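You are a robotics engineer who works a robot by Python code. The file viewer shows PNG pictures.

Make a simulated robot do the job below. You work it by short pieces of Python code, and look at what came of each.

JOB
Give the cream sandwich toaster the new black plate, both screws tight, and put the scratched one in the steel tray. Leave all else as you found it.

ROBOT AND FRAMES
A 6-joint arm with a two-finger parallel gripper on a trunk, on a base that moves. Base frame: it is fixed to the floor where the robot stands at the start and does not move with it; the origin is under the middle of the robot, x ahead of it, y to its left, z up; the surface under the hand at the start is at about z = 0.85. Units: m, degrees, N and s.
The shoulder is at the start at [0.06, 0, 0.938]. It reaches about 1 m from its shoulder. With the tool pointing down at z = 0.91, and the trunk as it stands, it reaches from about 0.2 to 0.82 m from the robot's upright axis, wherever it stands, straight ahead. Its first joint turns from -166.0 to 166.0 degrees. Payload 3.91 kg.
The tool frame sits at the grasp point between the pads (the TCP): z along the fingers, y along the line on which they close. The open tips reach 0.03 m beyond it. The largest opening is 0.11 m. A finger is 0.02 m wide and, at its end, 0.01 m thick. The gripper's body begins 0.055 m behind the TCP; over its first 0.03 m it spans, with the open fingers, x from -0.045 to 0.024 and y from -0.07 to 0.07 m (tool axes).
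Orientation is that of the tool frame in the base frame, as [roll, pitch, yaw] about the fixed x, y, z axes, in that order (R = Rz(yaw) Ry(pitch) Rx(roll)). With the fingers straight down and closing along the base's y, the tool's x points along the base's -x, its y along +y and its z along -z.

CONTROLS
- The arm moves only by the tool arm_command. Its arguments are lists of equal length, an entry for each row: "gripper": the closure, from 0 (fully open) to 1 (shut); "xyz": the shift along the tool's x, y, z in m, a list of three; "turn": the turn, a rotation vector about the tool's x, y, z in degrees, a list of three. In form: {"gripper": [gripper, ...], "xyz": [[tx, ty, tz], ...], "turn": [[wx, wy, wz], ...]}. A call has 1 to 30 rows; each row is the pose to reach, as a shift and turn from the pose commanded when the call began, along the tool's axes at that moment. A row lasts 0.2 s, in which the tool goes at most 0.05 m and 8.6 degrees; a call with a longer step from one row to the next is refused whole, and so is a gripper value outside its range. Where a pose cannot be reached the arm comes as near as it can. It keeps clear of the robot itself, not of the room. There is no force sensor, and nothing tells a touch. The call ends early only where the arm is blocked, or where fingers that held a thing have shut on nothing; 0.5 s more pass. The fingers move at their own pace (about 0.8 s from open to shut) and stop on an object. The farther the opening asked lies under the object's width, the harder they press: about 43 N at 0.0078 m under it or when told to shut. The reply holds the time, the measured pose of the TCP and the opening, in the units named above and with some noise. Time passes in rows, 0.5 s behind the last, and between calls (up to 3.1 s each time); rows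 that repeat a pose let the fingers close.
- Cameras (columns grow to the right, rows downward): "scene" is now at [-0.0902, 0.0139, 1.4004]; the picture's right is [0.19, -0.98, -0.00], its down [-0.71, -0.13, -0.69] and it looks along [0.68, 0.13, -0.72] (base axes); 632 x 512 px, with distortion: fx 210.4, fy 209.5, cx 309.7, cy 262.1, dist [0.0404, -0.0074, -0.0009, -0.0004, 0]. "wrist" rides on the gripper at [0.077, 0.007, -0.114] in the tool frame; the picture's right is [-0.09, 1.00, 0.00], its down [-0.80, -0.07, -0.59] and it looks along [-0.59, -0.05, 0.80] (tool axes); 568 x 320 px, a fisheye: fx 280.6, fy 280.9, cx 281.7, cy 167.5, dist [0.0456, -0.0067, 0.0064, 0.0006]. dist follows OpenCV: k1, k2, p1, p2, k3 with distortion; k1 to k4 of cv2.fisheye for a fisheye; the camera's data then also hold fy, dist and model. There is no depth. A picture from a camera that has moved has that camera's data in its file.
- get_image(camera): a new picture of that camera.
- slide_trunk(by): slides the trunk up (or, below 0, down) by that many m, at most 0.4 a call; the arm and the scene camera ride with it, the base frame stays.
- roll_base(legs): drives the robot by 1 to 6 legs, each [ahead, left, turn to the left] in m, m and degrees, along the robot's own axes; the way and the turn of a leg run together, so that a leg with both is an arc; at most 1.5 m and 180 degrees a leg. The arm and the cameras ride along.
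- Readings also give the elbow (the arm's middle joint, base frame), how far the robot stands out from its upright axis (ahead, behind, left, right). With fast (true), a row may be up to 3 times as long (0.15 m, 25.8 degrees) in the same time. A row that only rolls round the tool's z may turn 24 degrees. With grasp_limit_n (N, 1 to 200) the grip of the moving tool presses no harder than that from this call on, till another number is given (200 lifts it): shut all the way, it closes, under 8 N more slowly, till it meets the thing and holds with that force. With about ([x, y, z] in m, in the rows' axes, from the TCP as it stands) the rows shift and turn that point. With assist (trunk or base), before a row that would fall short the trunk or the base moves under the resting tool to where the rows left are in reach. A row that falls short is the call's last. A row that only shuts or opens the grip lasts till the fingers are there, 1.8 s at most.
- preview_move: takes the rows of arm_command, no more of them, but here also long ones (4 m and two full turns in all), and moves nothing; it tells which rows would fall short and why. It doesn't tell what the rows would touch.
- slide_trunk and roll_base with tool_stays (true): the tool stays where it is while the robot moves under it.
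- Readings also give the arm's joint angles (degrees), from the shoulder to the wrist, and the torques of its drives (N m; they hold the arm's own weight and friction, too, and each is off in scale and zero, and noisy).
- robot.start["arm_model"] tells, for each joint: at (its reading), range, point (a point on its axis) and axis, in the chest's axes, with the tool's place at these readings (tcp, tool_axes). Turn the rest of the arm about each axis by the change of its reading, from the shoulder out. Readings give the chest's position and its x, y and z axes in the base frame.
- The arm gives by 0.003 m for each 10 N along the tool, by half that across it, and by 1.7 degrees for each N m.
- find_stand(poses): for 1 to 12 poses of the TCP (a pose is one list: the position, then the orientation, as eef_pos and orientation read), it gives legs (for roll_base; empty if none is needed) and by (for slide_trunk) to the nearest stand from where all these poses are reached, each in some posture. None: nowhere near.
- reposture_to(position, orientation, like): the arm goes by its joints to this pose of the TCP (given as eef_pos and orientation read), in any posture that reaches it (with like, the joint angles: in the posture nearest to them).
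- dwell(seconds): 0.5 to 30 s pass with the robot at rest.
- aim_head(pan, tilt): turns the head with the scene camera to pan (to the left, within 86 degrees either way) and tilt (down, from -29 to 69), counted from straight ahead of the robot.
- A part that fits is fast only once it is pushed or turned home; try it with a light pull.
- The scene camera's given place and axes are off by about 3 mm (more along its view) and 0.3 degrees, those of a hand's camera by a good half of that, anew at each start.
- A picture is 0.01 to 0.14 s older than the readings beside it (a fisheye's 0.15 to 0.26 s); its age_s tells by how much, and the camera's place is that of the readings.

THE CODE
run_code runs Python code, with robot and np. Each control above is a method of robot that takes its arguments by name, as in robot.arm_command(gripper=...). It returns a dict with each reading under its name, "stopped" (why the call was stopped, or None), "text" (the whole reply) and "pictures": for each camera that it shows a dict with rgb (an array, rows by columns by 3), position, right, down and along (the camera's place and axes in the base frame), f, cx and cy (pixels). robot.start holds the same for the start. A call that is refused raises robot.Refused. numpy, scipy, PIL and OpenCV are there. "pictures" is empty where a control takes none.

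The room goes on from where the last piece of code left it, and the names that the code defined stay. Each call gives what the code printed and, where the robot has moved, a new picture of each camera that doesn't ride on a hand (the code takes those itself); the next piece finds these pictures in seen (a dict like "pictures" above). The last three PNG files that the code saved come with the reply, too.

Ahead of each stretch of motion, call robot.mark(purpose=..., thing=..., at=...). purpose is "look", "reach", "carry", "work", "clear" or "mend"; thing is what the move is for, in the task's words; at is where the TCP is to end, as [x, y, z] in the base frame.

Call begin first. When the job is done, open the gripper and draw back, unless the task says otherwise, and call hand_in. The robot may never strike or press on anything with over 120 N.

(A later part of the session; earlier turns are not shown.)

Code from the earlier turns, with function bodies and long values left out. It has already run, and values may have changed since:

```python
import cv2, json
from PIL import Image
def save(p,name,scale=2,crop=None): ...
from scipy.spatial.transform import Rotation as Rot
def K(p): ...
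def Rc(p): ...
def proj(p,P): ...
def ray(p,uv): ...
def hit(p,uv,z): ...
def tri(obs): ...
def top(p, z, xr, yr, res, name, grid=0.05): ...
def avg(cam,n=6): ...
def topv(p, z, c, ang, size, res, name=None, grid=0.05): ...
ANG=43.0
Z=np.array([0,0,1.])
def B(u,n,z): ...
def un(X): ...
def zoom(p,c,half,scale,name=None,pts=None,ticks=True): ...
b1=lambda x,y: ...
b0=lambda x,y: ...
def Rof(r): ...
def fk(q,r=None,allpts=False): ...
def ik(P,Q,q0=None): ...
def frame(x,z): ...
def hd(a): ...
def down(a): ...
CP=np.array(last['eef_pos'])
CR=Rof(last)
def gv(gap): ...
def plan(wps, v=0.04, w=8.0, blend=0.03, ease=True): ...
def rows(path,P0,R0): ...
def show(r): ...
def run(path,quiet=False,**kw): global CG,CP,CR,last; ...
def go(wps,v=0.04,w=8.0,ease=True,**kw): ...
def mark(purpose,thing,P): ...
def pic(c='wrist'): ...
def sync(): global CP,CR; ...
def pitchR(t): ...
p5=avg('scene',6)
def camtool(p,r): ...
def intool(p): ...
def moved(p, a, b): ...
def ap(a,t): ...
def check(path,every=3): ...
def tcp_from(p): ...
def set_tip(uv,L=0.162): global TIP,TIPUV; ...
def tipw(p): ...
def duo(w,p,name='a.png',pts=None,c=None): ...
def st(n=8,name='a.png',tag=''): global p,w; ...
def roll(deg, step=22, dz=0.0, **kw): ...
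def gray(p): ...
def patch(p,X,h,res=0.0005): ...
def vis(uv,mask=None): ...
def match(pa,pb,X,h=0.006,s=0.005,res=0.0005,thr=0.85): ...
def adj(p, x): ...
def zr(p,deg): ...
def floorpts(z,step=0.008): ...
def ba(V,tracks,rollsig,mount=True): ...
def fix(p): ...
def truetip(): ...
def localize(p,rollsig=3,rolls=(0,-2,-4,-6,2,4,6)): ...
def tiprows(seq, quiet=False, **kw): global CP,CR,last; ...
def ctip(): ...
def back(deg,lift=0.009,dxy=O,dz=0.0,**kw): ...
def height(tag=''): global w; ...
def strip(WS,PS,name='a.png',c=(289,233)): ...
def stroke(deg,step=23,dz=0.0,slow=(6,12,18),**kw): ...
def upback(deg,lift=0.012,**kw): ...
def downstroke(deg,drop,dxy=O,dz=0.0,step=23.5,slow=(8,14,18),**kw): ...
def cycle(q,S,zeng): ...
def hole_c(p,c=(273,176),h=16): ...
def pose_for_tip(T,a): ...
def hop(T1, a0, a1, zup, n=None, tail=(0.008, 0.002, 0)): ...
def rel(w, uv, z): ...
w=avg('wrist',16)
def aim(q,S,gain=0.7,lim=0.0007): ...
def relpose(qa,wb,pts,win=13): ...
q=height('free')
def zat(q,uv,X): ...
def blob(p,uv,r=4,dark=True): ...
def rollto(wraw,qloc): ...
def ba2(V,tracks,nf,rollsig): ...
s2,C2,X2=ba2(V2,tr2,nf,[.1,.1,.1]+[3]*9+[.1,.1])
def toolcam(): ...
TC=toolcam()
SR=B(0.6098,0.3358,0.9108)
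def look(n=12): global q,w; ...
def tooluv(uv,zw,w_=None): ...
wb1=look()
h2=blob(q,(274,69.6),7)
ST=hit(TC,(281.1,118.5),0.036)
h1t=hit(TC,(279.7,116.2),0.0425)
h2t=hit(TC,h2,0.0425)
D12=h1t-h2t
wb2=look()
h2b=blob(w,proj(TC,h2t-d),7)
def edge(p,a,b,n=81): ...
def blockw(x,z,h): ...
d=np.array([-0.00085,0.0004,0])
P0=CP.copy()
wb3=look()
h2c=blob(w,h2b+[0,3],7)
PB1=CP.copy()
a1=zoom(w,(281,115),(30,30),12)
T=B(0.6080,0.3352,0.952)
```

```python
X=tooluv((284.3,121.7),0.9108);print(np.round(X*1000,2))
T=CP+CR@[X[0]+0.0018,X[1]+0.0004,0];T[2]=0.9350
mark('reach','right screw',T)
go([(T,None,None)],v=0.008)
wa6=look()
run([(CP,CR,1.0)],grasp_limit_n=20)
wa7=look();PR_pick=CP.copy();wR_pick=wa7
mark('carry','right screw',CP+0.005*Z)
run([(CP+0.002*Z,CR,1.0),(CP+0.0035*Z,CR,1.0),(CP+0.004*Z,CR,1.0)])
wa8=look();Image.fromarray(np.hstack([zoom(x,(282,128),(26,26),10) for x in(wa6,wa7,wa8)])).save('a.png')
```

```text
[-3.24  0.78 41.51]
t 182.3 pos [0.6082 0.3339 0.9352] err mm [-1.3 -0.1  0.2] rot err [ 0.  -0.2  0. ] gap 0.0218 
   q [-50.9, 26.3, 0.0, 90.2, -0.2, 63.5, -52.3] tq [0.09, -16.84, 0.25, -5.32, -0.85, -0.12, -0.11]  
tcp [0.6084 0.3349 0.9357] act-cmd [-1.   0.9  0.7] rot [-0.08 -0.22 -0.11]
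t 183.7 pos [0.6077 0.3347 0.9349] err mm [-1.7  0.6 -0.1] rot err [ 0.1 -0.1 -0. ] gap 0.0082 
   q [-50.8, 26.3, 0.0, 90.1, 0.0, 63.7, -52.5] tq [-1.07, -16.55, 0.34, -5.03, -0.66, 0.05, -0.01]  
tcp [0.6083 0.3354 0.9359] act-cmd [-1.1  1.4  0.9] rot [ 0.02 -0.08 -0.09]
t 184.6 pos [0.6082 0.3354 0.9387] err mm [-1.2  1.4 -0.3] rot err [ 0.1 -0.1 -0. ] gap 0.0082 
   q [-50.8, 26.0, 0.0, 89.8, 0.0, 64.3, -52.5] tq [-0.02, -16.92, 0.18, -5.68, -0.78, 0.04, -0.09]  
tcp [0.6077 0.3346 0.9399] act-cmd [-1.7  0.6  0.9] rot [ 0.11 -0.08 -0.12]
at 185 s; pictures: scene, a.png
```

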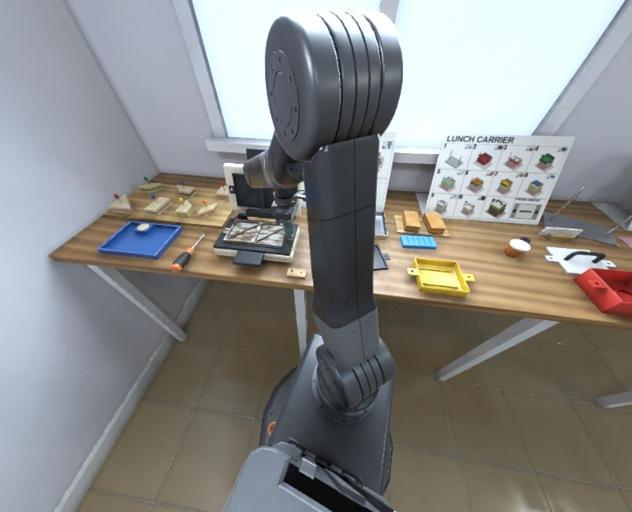

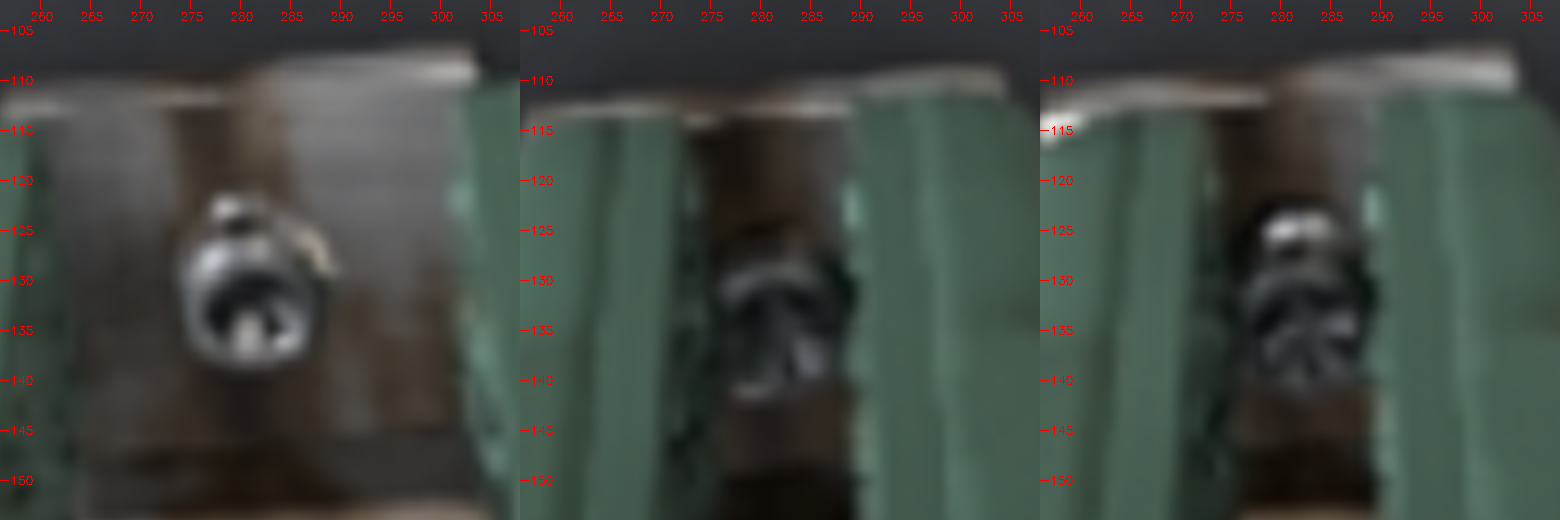

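```python
ST1=ST.copy();ST=hit(TC,(281.7,126.0),0.036);print(np.round(ST*1000,2),np.round(hit(TC,(282.2,135.3),0.0243)*1000,2))
PB2=PB1+CR@(ST1+[0.0003,0.0003,0]-D12-ST)
T=PB2+0.0085*Z
mark('carry','right screw to the wooden block',PB2)
go([(CP+0.024*Z,None,None),(B(0.57,0.27,0.958),None,None),(T+0.02*Z,None,None),(T+0.003*Z,None,None),(T,None,None)],v=[0.02,0.04,0.035,0.012,0.003])
wb5=look();zoom(w,(282,122),(36,36),14,'a.png',pts=[proj(TC,ST),proj(TC,ST+[0,0,0.0035])]);
```

```text
[-3.2  -0.84 36.  ] [-2.97 -0.56 24.3 ]
t 187.2 pos [0.5457 0.2098 0.9033] err mm [-0.7 -1.1 -0.6] rot err [ 0.1 -0.1 -0. ] gap 0.0082 
   q [-55.5, 13.4, 0.0, 114.2, 0.1, 52.5, -47.8] tq [-0.37, -9.98, 0.23, -4.56, -0.81, -0.03, -0.04]  
tcp [0.5458 0.2108 0.9039] act-cmd [-0.5 -0.1 -0. ] rot [ 0.1  -0.01 -0.1 ]
a.png origin 246 86 scale 14
at 187 s; pictures: scene, a.png
```

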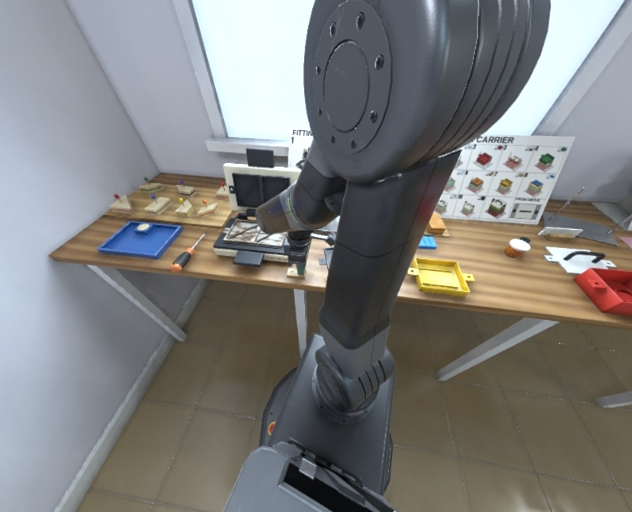

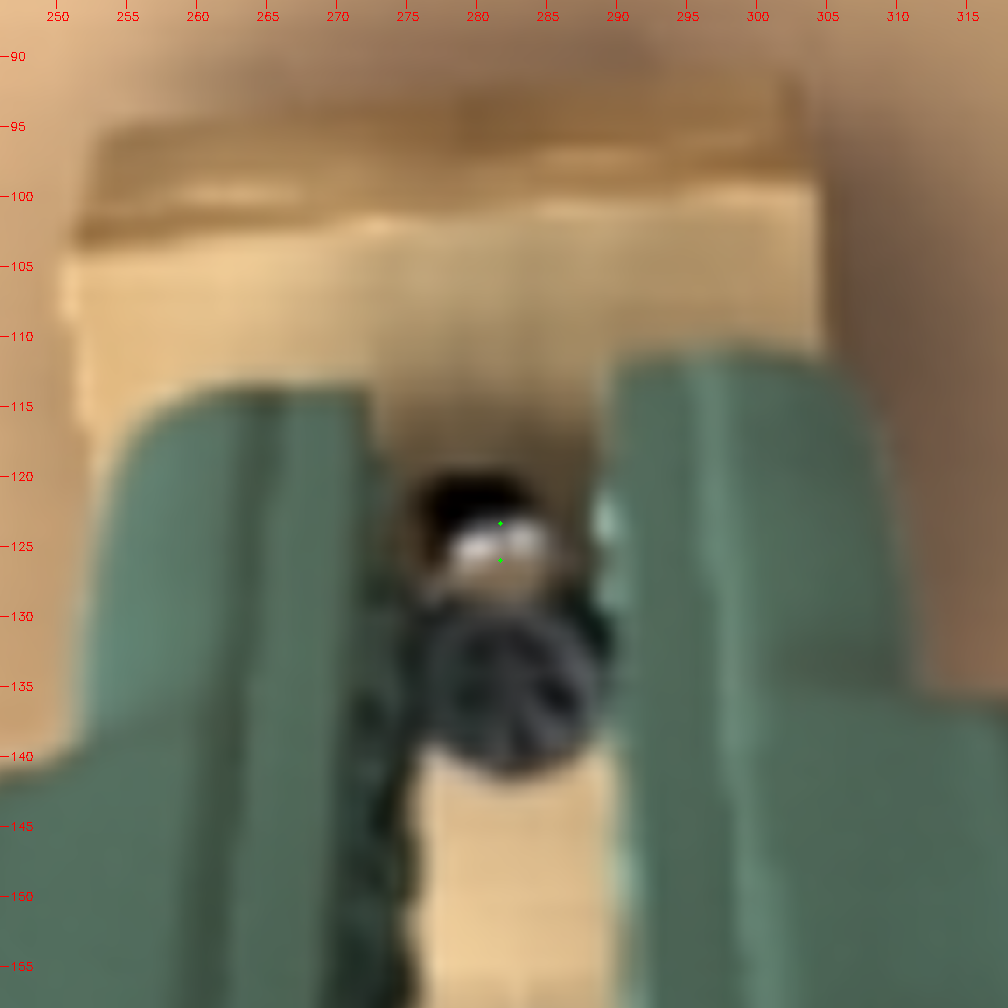

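```python
d=(hit(TC,(280.1,123.8),0.0395)-ST)*[1,1,0];print(np.round(d*1000,2))
P0=CP.copy()
run([(P0+CR@(d+[0,0,z]),CR,1.0) for z in(0.0007,0.002,0.004,0.006,0.0075,0.0085)])
wb6=look();Image.fromarray(np.hstack([zoom(x,(282,122),(36,36),10) for x in(wb5,wb6)])).save('a.png')
```

```text
[-0.24 -1.    0.  ]
t 188.7 pos [0.5444 0.2125 0.8951] err mm [-2.1  0.5 -0.3] rot err [ 0.1 -0.1 -0. ] gap 0.0082 
   q [-55.3, 14.5, 0.0, 114.6, 0.1, 51.0, -48.0] tq [0.39, -9.11, 0.17, -3.35, -0.8, -0.1, -0.06]  
tcp [0.5461 0.2139 0.8959] act-cmd [-0.5  1.9  0.5] rot [ 0.08 -0.06 -0.15]
at 189 s; pictures: scene, a.png
```

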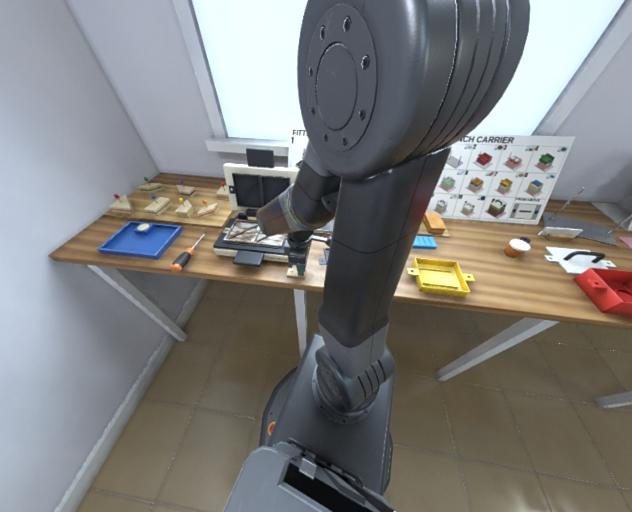

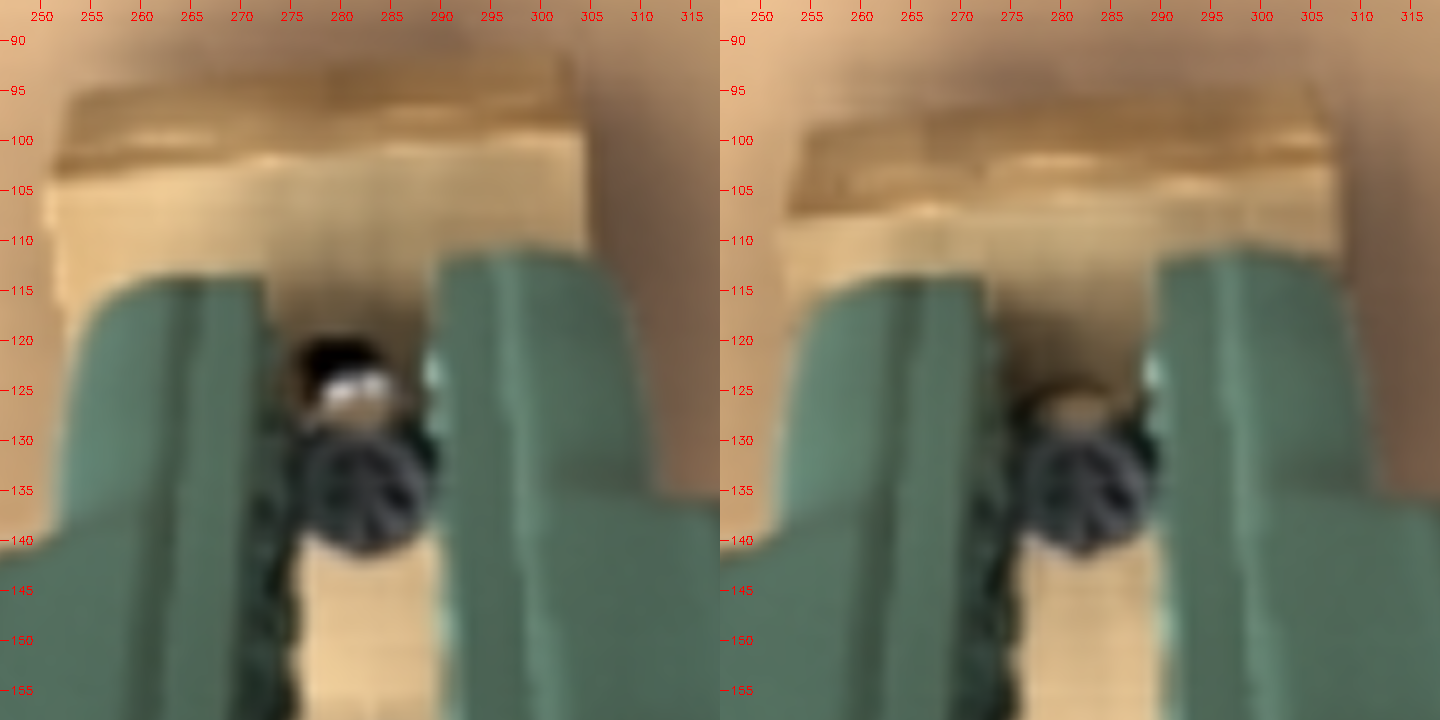

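```python
PB2=CP.copy();ST2=ST.copy()
mark('clear','right screw',CP)
run([(CP,CR,gv(0.026))]);wb7=look()
PC=B(0.7243,0.3344,0.912)
T=B(0.7250,0.3336,0.957)
mark('reach','scratched plate',T)
go([(CP+0.04*Z,down(-95),None),(B(0.62,0.27,0.972),down(-130),None),(T+0.01*Z,down(-179.3),None),(T,None,None)],v=[0.03,0.04,0.04,0.006],w=8.3,grasp_limit_n=200)
wp1=look();save(w,'a.png')
topv(q,0.912,PC,ANG,(0.3,0.2),0.00025,'b.png',0.02)
Image.fromarray(np.vstack([np.hstack([topv(C2[0],0.868,B(0.40,0.52,0),ANG,(0.36,0.22),0.00045,None,0.02),topv(p5,0.875,B(0.40,0.52,0),ANG,(0.36,0.22),0.00045,None,0.02)]),np.hstack([topv(C2[i],0.863,B(0.38,0.315,0),ANG,(0.36,0.22),0.00045,None,0.02) for i in(4,6)])])).save('c.png')
```

```text
t 189.7 pos [0.5443 0.2109 0.8945] err mm [-2.3 -1.1 -0.9] rot err [ 0.2 -0.1 -0. ] gap 0.0259 
   q [-55.2, 14.5, 0.0, 114.6, 0.1, 51.0, -48.1] tq [-0.37, -10.02, 0.3, -4.07, -0.89, -0.07, -0.01]  
tcp [0.5457 0.213  0.8965] act-cmd [-0.9  1.1  1.1] rot [ 0.18 -0.02 -0.01]
t 193.5 pos [0.7245 0.3324 0.9569] err mm [-0.5 -1.2 -0.1] rot err [ 0.   0.1 -0.3] gap 0.0259 
   q [-60.9, 32.3, 0.0, 76.9, 0.1, 70.7, 47.1] tq [0.07, -20.22, 0.24, -5.9, -0.89, -0.15, -0.09]  
tcp [0.7227 0.3338 0.958 ] act-cmd [-2.3  0.2  1. ] rot [-0.02  0.11 -0.33]
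at 194 s; pictures: scene, a.png, b.png, c.png
```

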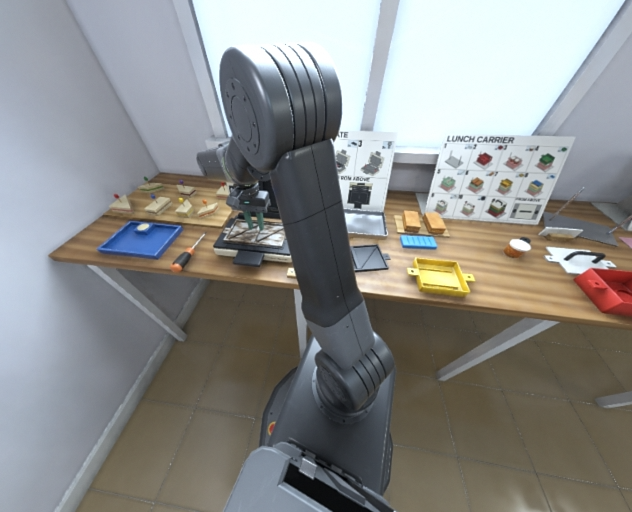

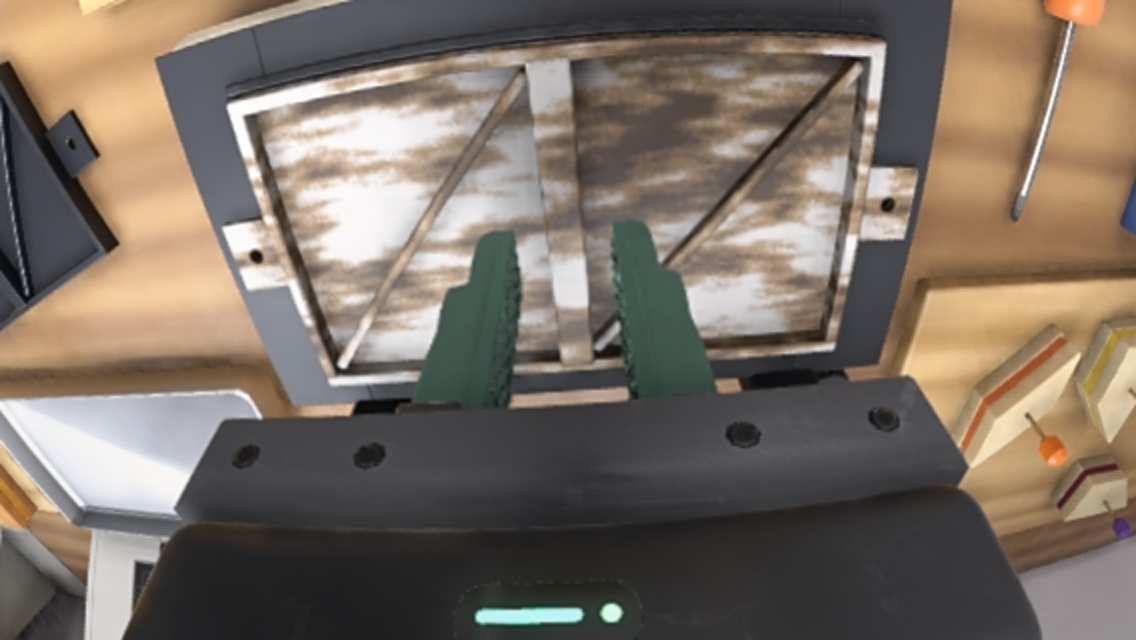

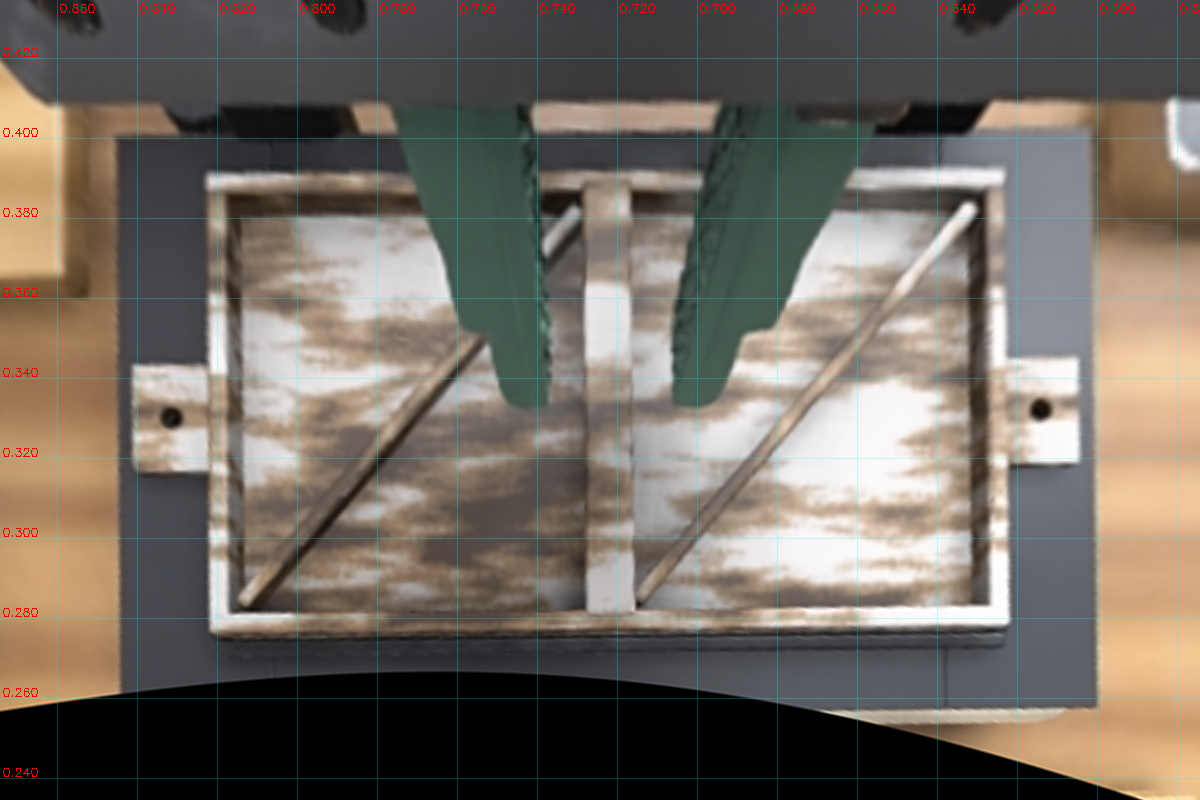

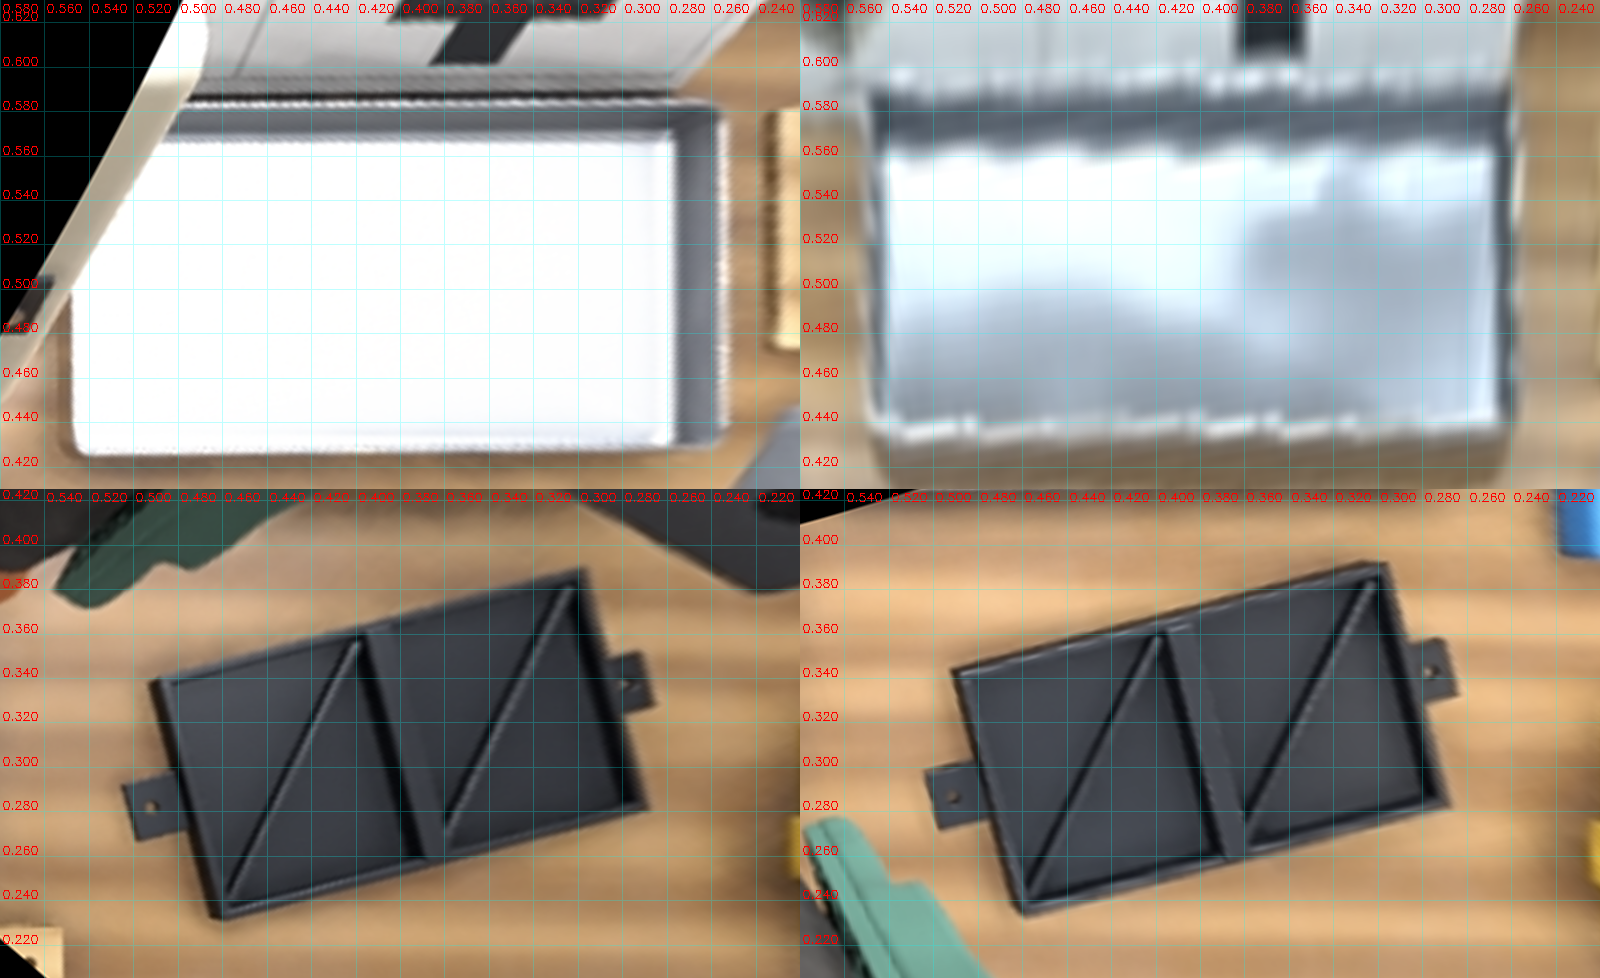

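```python
def plate_tool(uvR,uvL,z=None,D=0.2285):
    if z is None:
        a_,b_=hit(TC,uvR,0.05),hit(TC,uvL,0.05);z=TC['position'][2]+(0.05-TC['position'][2])*D/np.linalg.norm(a_-b_)
    a_,b_=hit(TC,uvR,z),hit(TC,uvL,z);c=(a_+b_)/2;yaw=np.degrees(np.arctan2(-(b_-a_)[0],(b_-a_)[1]))
    print('plate centre in tool',np.round(c*1000,2),'yaw (cw)',round(yaw,2));return c,yaw
hR,hL=blob(w,(128,128),5),blob(w,(443.6,102.2),5);print(hR,hL)
c,yaw=plate_tool(hR,hL)
T=CP+CR@[c[0],c[1]+0.0004,c[2]-0.0312];Rg=CR@Rot.from_rotvec([0,0,np.radians(yaw)]).as_matrix();print(un(T))
assert 0.932<T[2]<0.937
mark('reach','scratched plate',T)
go([(T,Rg,None)],v=0.008)
run([(CP,CR,1.0)])
wp2=look();save(w,'a.png')
hR2,hL2=blob(w,proj(TC,[0,-0.114,0.0312]),6),blob(w,proj(TC,[0,0.114,0.0312]),6);print(hR2,hL2);plate_tool(hR2,hL2)
PP=CP.copy();RP=CR.copy()
```

```text
[127.93197944 128.12327113] [443.76329984 102.49822563]
plate centre in tool [-1.18 -0.12 54.07] yaw (cw) -0.18
[0.7253 0.3348 0.9341]
t 194.9 pos [0.7244 0.3349 0.9335] err mm [-0.9  0.1 -0.6] rot err [0.   0.1  0.02] gap 0.0259 
   q [-60.9, 33.9, 0.0, 78.4, 0.1, 67.6, 46.5] tq [-0.7, -20.08, 0.35, -6.13, -0.91, -0.05, -0.01]  
t 195.7 pos [0.7241 0.3346 0.9335] err mm [-1.2 -0.1 -0.6] rot err [0.   0.1  0.02] gap 0.0116 
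   q [-60.9, 33.9, 0.0, 78.4, 0.1, 67.6, 46.6] tq [-0.45, -19.36, 0.34, -5.09, -0.76, 0.04, -0.04]  
tcp [0.725  0.3351 0.9338] act-cmd [-0.3  0.3 -0.3] rot [-0.01  0.04  0.06]
[112.67094597 142.84197091] [460.74316848 118.73895267]
plate centre in tool [-0.58  0.28 30.42] yaw (cw) 0.47
at 196 s; pictures: scene, a.png
```

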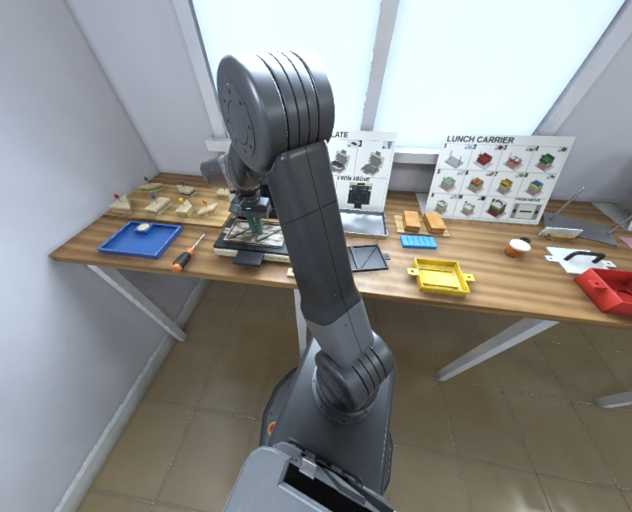

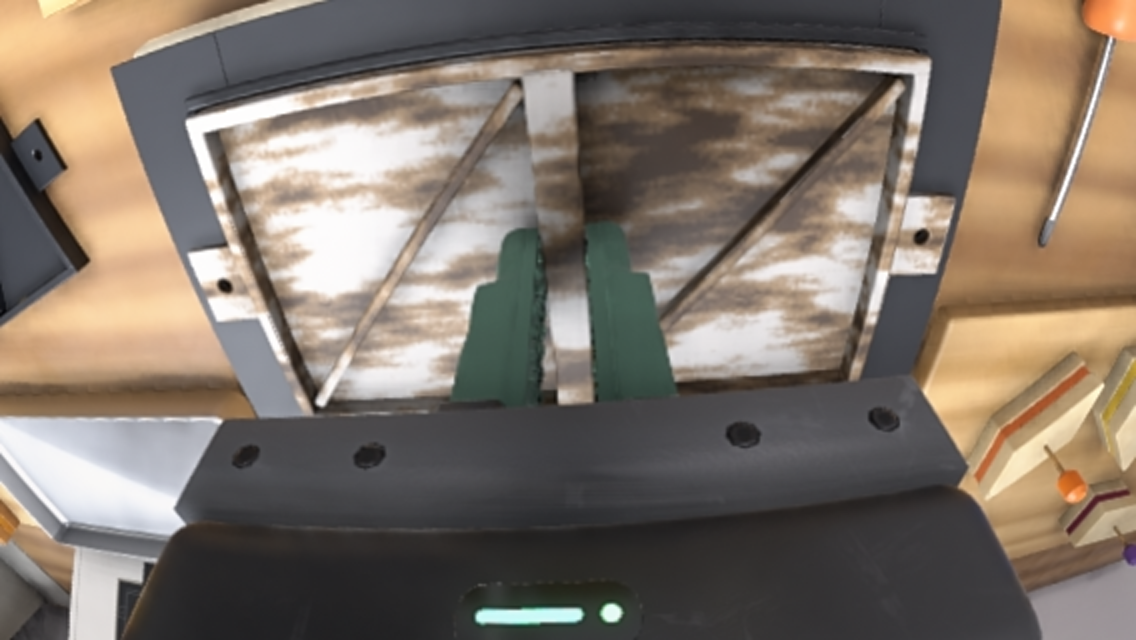

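```python
TR=B(0.403,0.505,0.888)
mark('carry','scratched plate to the steel tray',TR)
go([(CP+0.006*Z,None,None),(CP+0.028*Z,None,None)],v=[0.004,0.015])
wp3=look(8);save(w,'a.png');print(blob(w,hR2,6),blob(w,hL2,6))
```

```text
t 197.0 pos [0.7247 0.3347 0.9617] err mm [-0.5 -0.1 -0.4] rot err [0.   0.1  0.02] gap 0.0115 
   q [-60.9, 32.2, 0.0, 76.0, 0.1, 71.7, 46.6] tq [0.11, -21.29, 0.22, -7.1, -1.05, 0.01, -0.07]  
tcp [0.7249 0.3358 0.963 ] act-cmd [-0.4  1.   0.9] rot [-0.02 -0.02  0.01]
[112.48535703 143.82327866] [461.24725534 118.42828823]
at 197 s; pictures: scene, a.png
```

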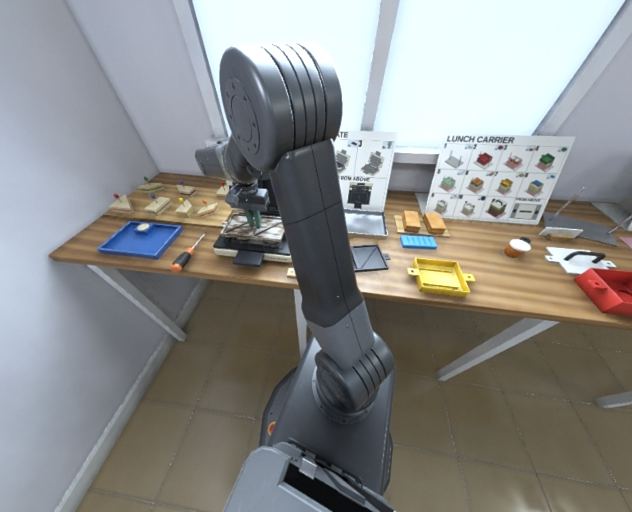

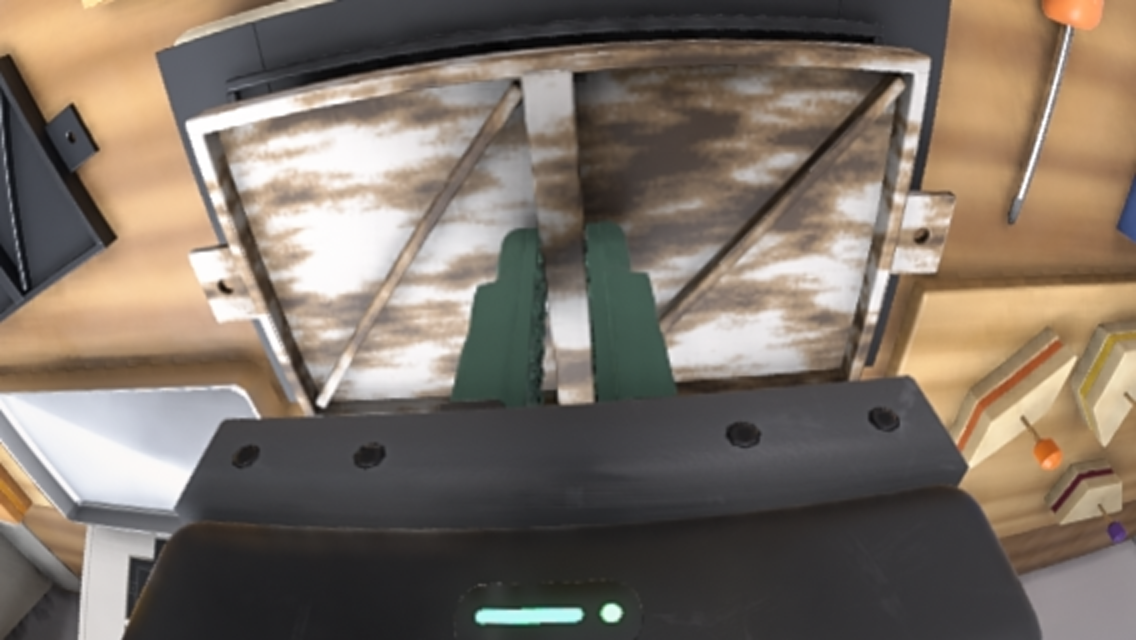

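```python
go([(B(0.52,0.332,0.965),None,None),(B(0.435,0.375,0.958),None,None),(B(0.405,0.47,0.94),None,None),(TR+0.036*Z,None,None),(TR+0.026*Z,None,None)],v=[0.035,0.035,0.035,0.03,0.01])
wp4=look(8);save(w,'a.png');topv(q,0.869,TR,ANG,(0.38,0.26),0.00035,'b.png',0.02)
pe=avg('scene',12);zoom(pe,(258,225),(55,45),10,'c.png');
```

```text
t 201.1 pos [0.4017 0.5038 0.9147] err mm [-1.3 -1.2  0.7] rot err [0.1  0.1  0.02] gap 0.0115 
   q [-21.2, 40.5, 0.0, 70.7, 0.1, 68.8, 6.9] tq [-0.65, -25.09, 0.29, -6.68, -1.11, -0.11, -0.01]  
tcp [0.4022 0.5056 0.9146] act-cmd [-0.8  0.6  0.6] rot [ 0.13 -0.03  0.09]
c.png origin 203 180 scale 10
at 201 s; pictures: scene, a.png, b.png, c.png
```

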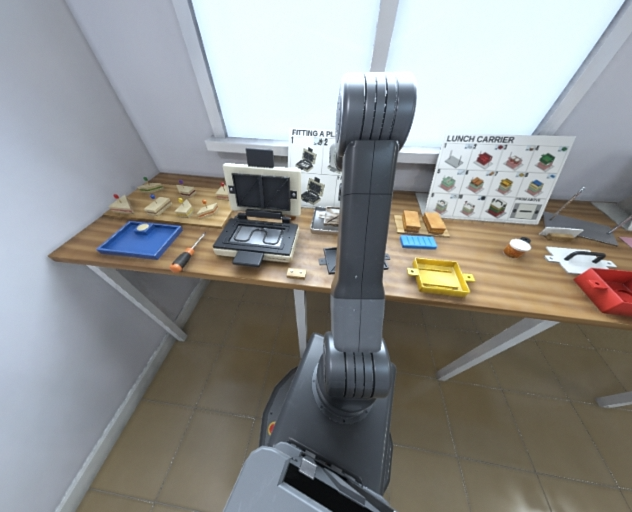

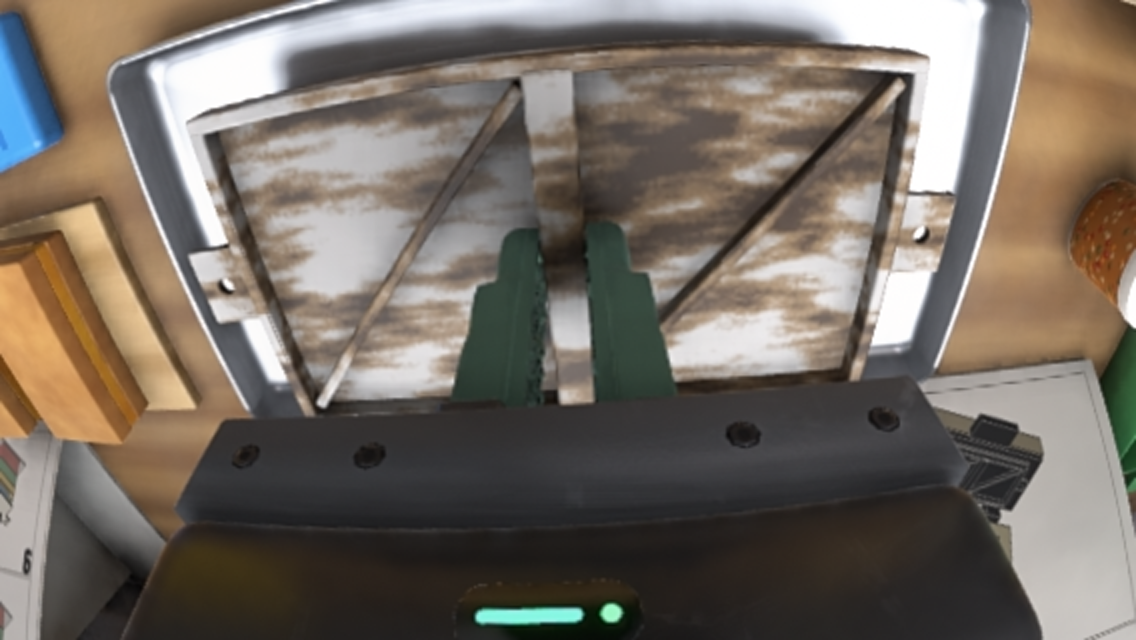

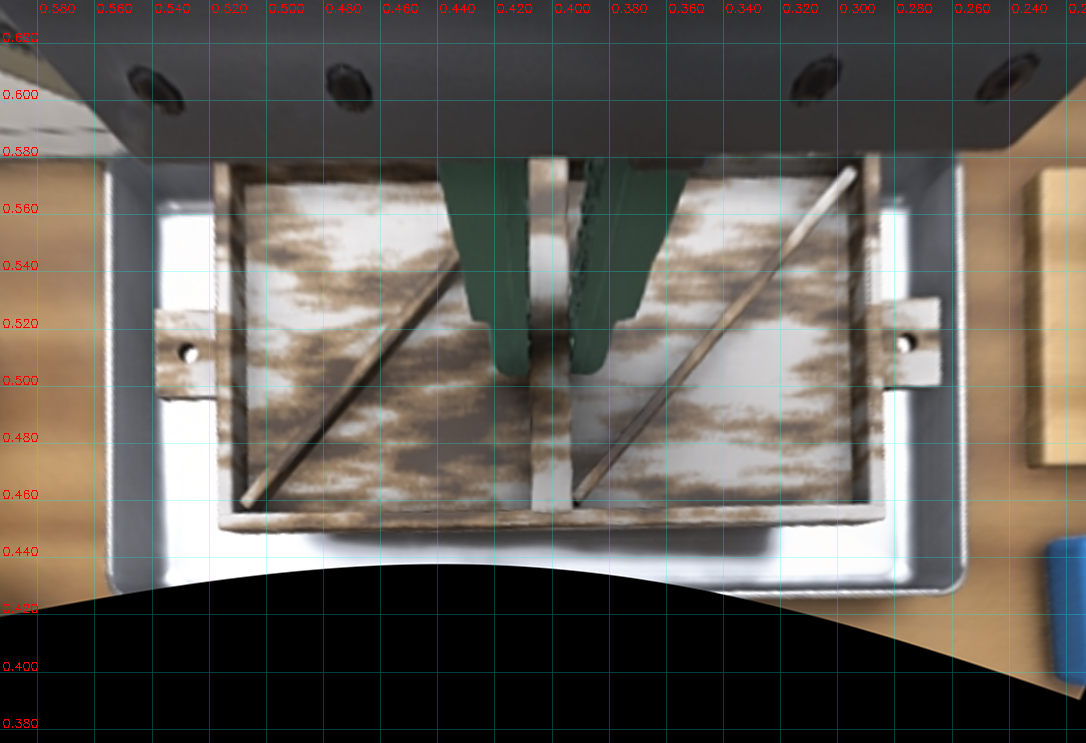

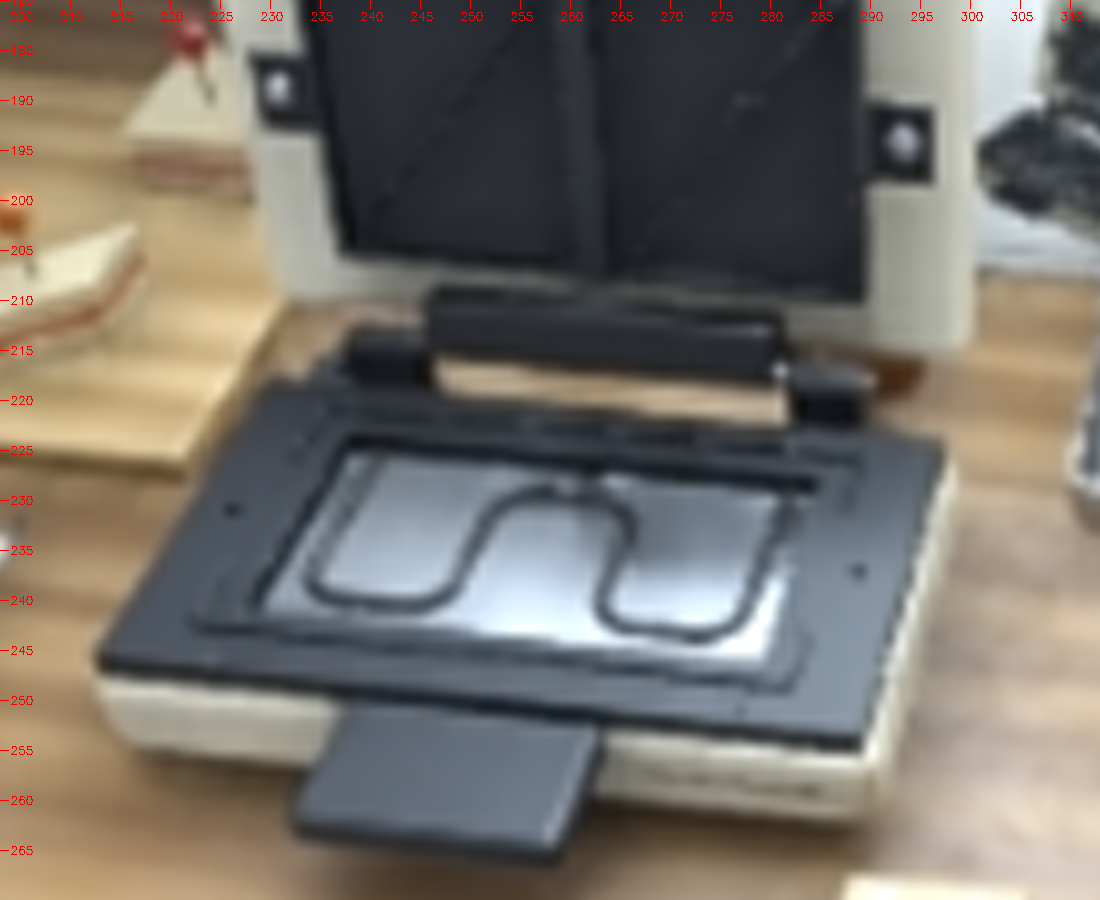

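```python
TR=B(0.406,0.504,0.8868)
go([(TR+0.006*Z,None,None),(TR,None,None)],v=[0.012,0.003])
wp5=look(8);save(w,'a.png');print(blob(w,hR2,6),blob(w,hL2,6))
```

```text
t 202.5 pos [0.4049 0.5048 0.8878] err mm [-1.1  0.8  1. ] rot err [0.1  0.1  0.02] gap 0.0115 
   q [-21.6, 42.3, 0.0, 72.4, 0.1, 65.3, 7.2] tq [-0.76, -21.88, 0.37, -5.6, -0.66, 0.27, -0.06]  
tcp [0.406  0.5045 0.8886] act-cmd [0.  0.5 1.8] rot [0.06 0.13 0.06]
[112.62931487 144.32211589] [463.41286212 118.80143882]
at 203 s; pictures: scene, a.png
```

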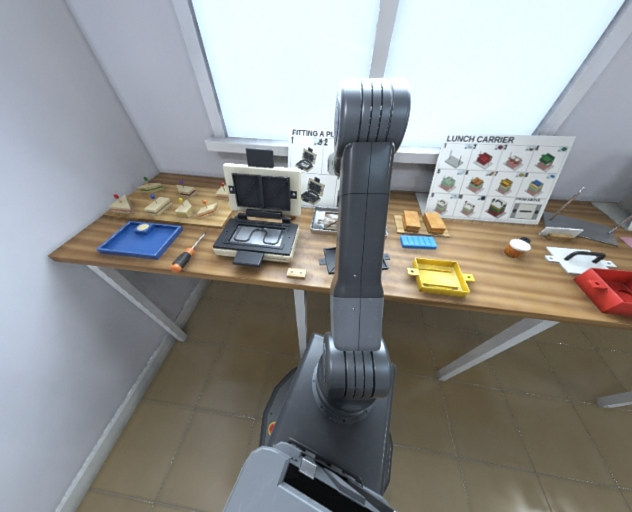

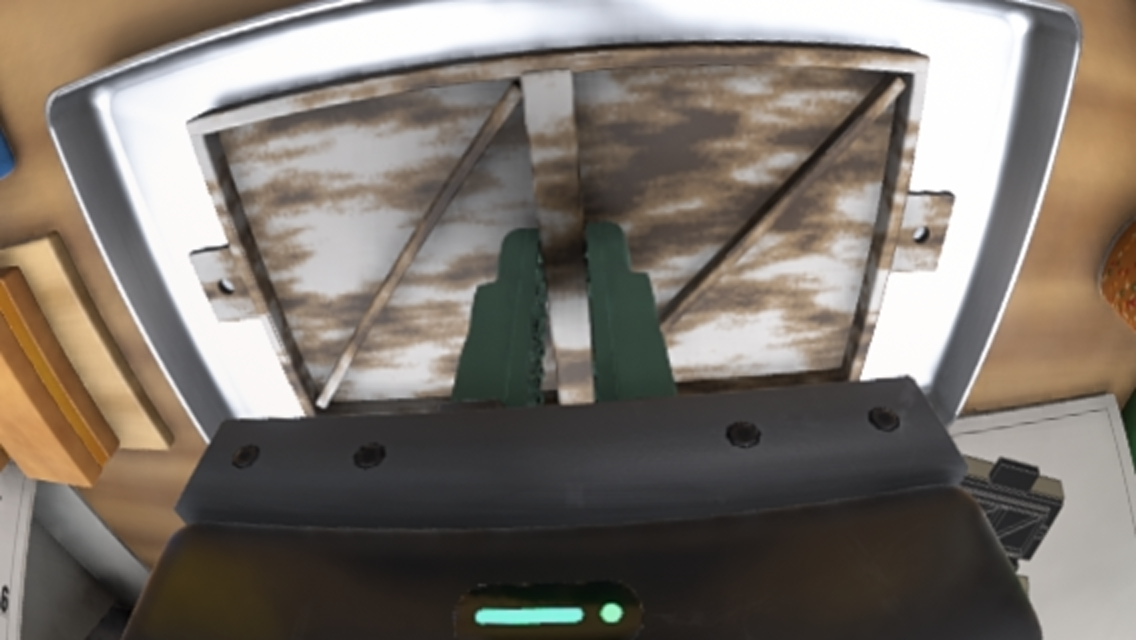

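```python
mark('clear','scratched plate',CP)
run([(CP+0.0005*Z,CR,gv(0.026))],quiet=True)
T=B(0.3795,0.3112,0.909)
mark('reach','new black plate',T)
go([(CP+0.035*Z,None,None),(B(0.385,0.35,0.925),down(192),None),(T+0.008*Z,down(194.2),None),(T,None,None)],v=[0.025,0.04,0.03,0.006])
wn1=look();save(w,'a.png')
hR,hL=proj(TC,[0,-0.114,0.054]),proj(TC,[0,0.114,0.054])
def bright(p,g=2.2):
    q=dict(p);q['rgb']=np.clip(p['rgb'].astype(float)*g,0,255).astype(np.uint8);return q
Image.fromarray(np.hstack([zoom(bright(w),h,26,13) for h in(hR,hL)])).save('b.png')
```

```text
t 206.2 pos [0.3784 0.3109 0.9087] err mm [-1.1 -0.3 -0.3] rot err [ 0.   0.  -0.2] gap 0.0266 
   q [-22.0, 19.5, 0.0, 105.2, 0.0, 55.2, -5.4] tq [-0.61, -12.79, 0.36, -4.98, -0.81, -0.08, -0.02]  
tcp [0.3807 0.3127 0.9096] act-cmd [1.2 1.5 0.6] rot [-0.1   0.11 -0.26]
at 206 s; pictures: scene, a.png, b.png
```

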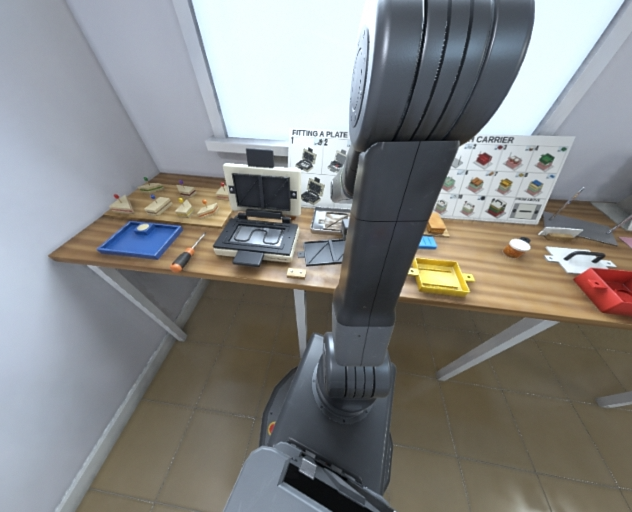

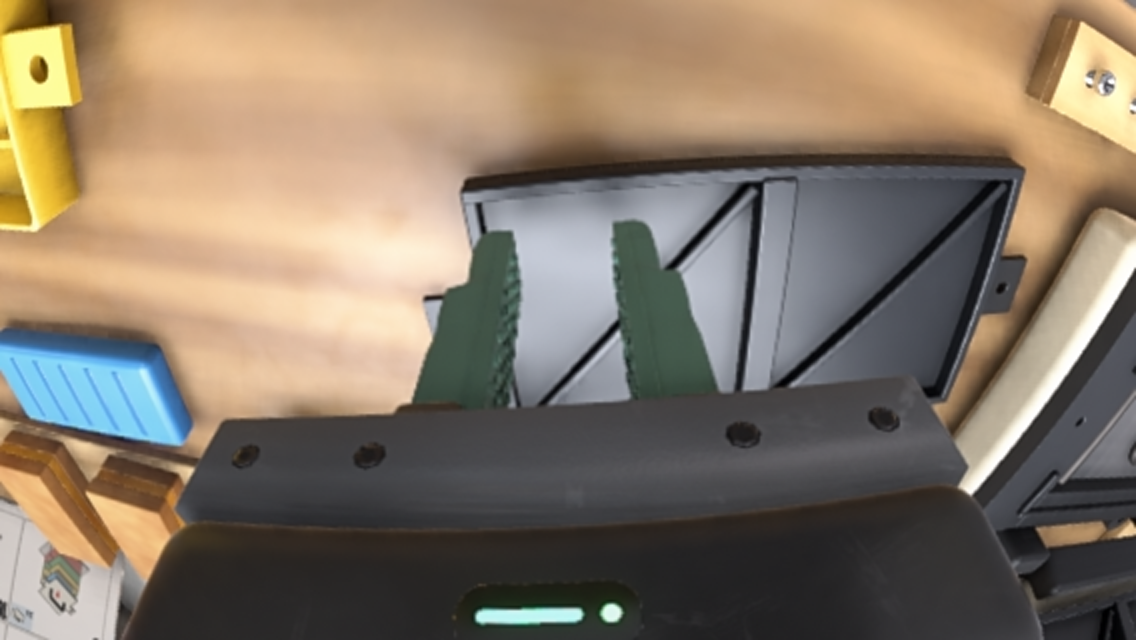

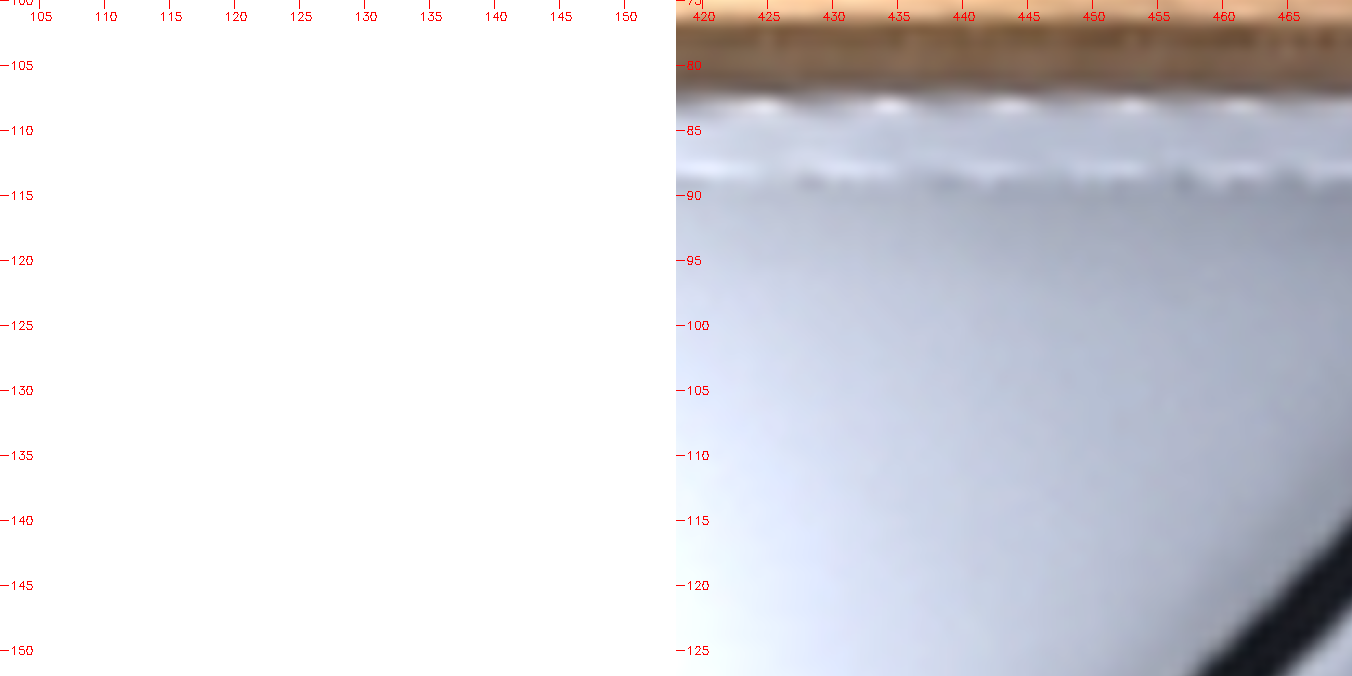

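```python
pn=avg('scene',10)
Image.fromarray(np.vstack([zoom(x,(285,240),(125,45),6) for x in(pe,pn)])).save('a.png')
topv(bright(q,1.3),0.863,B(0.46,0.32,0),ANG,(0.36,0.26),0.0003,'b.png',0.02)
zoom(bright(w,1.8),(495,130),(35,60),8,'c.png');
```

```text
c.png origin 460 70 scale 8
at 206 s; pictures: a.png, b.png, c.png
```

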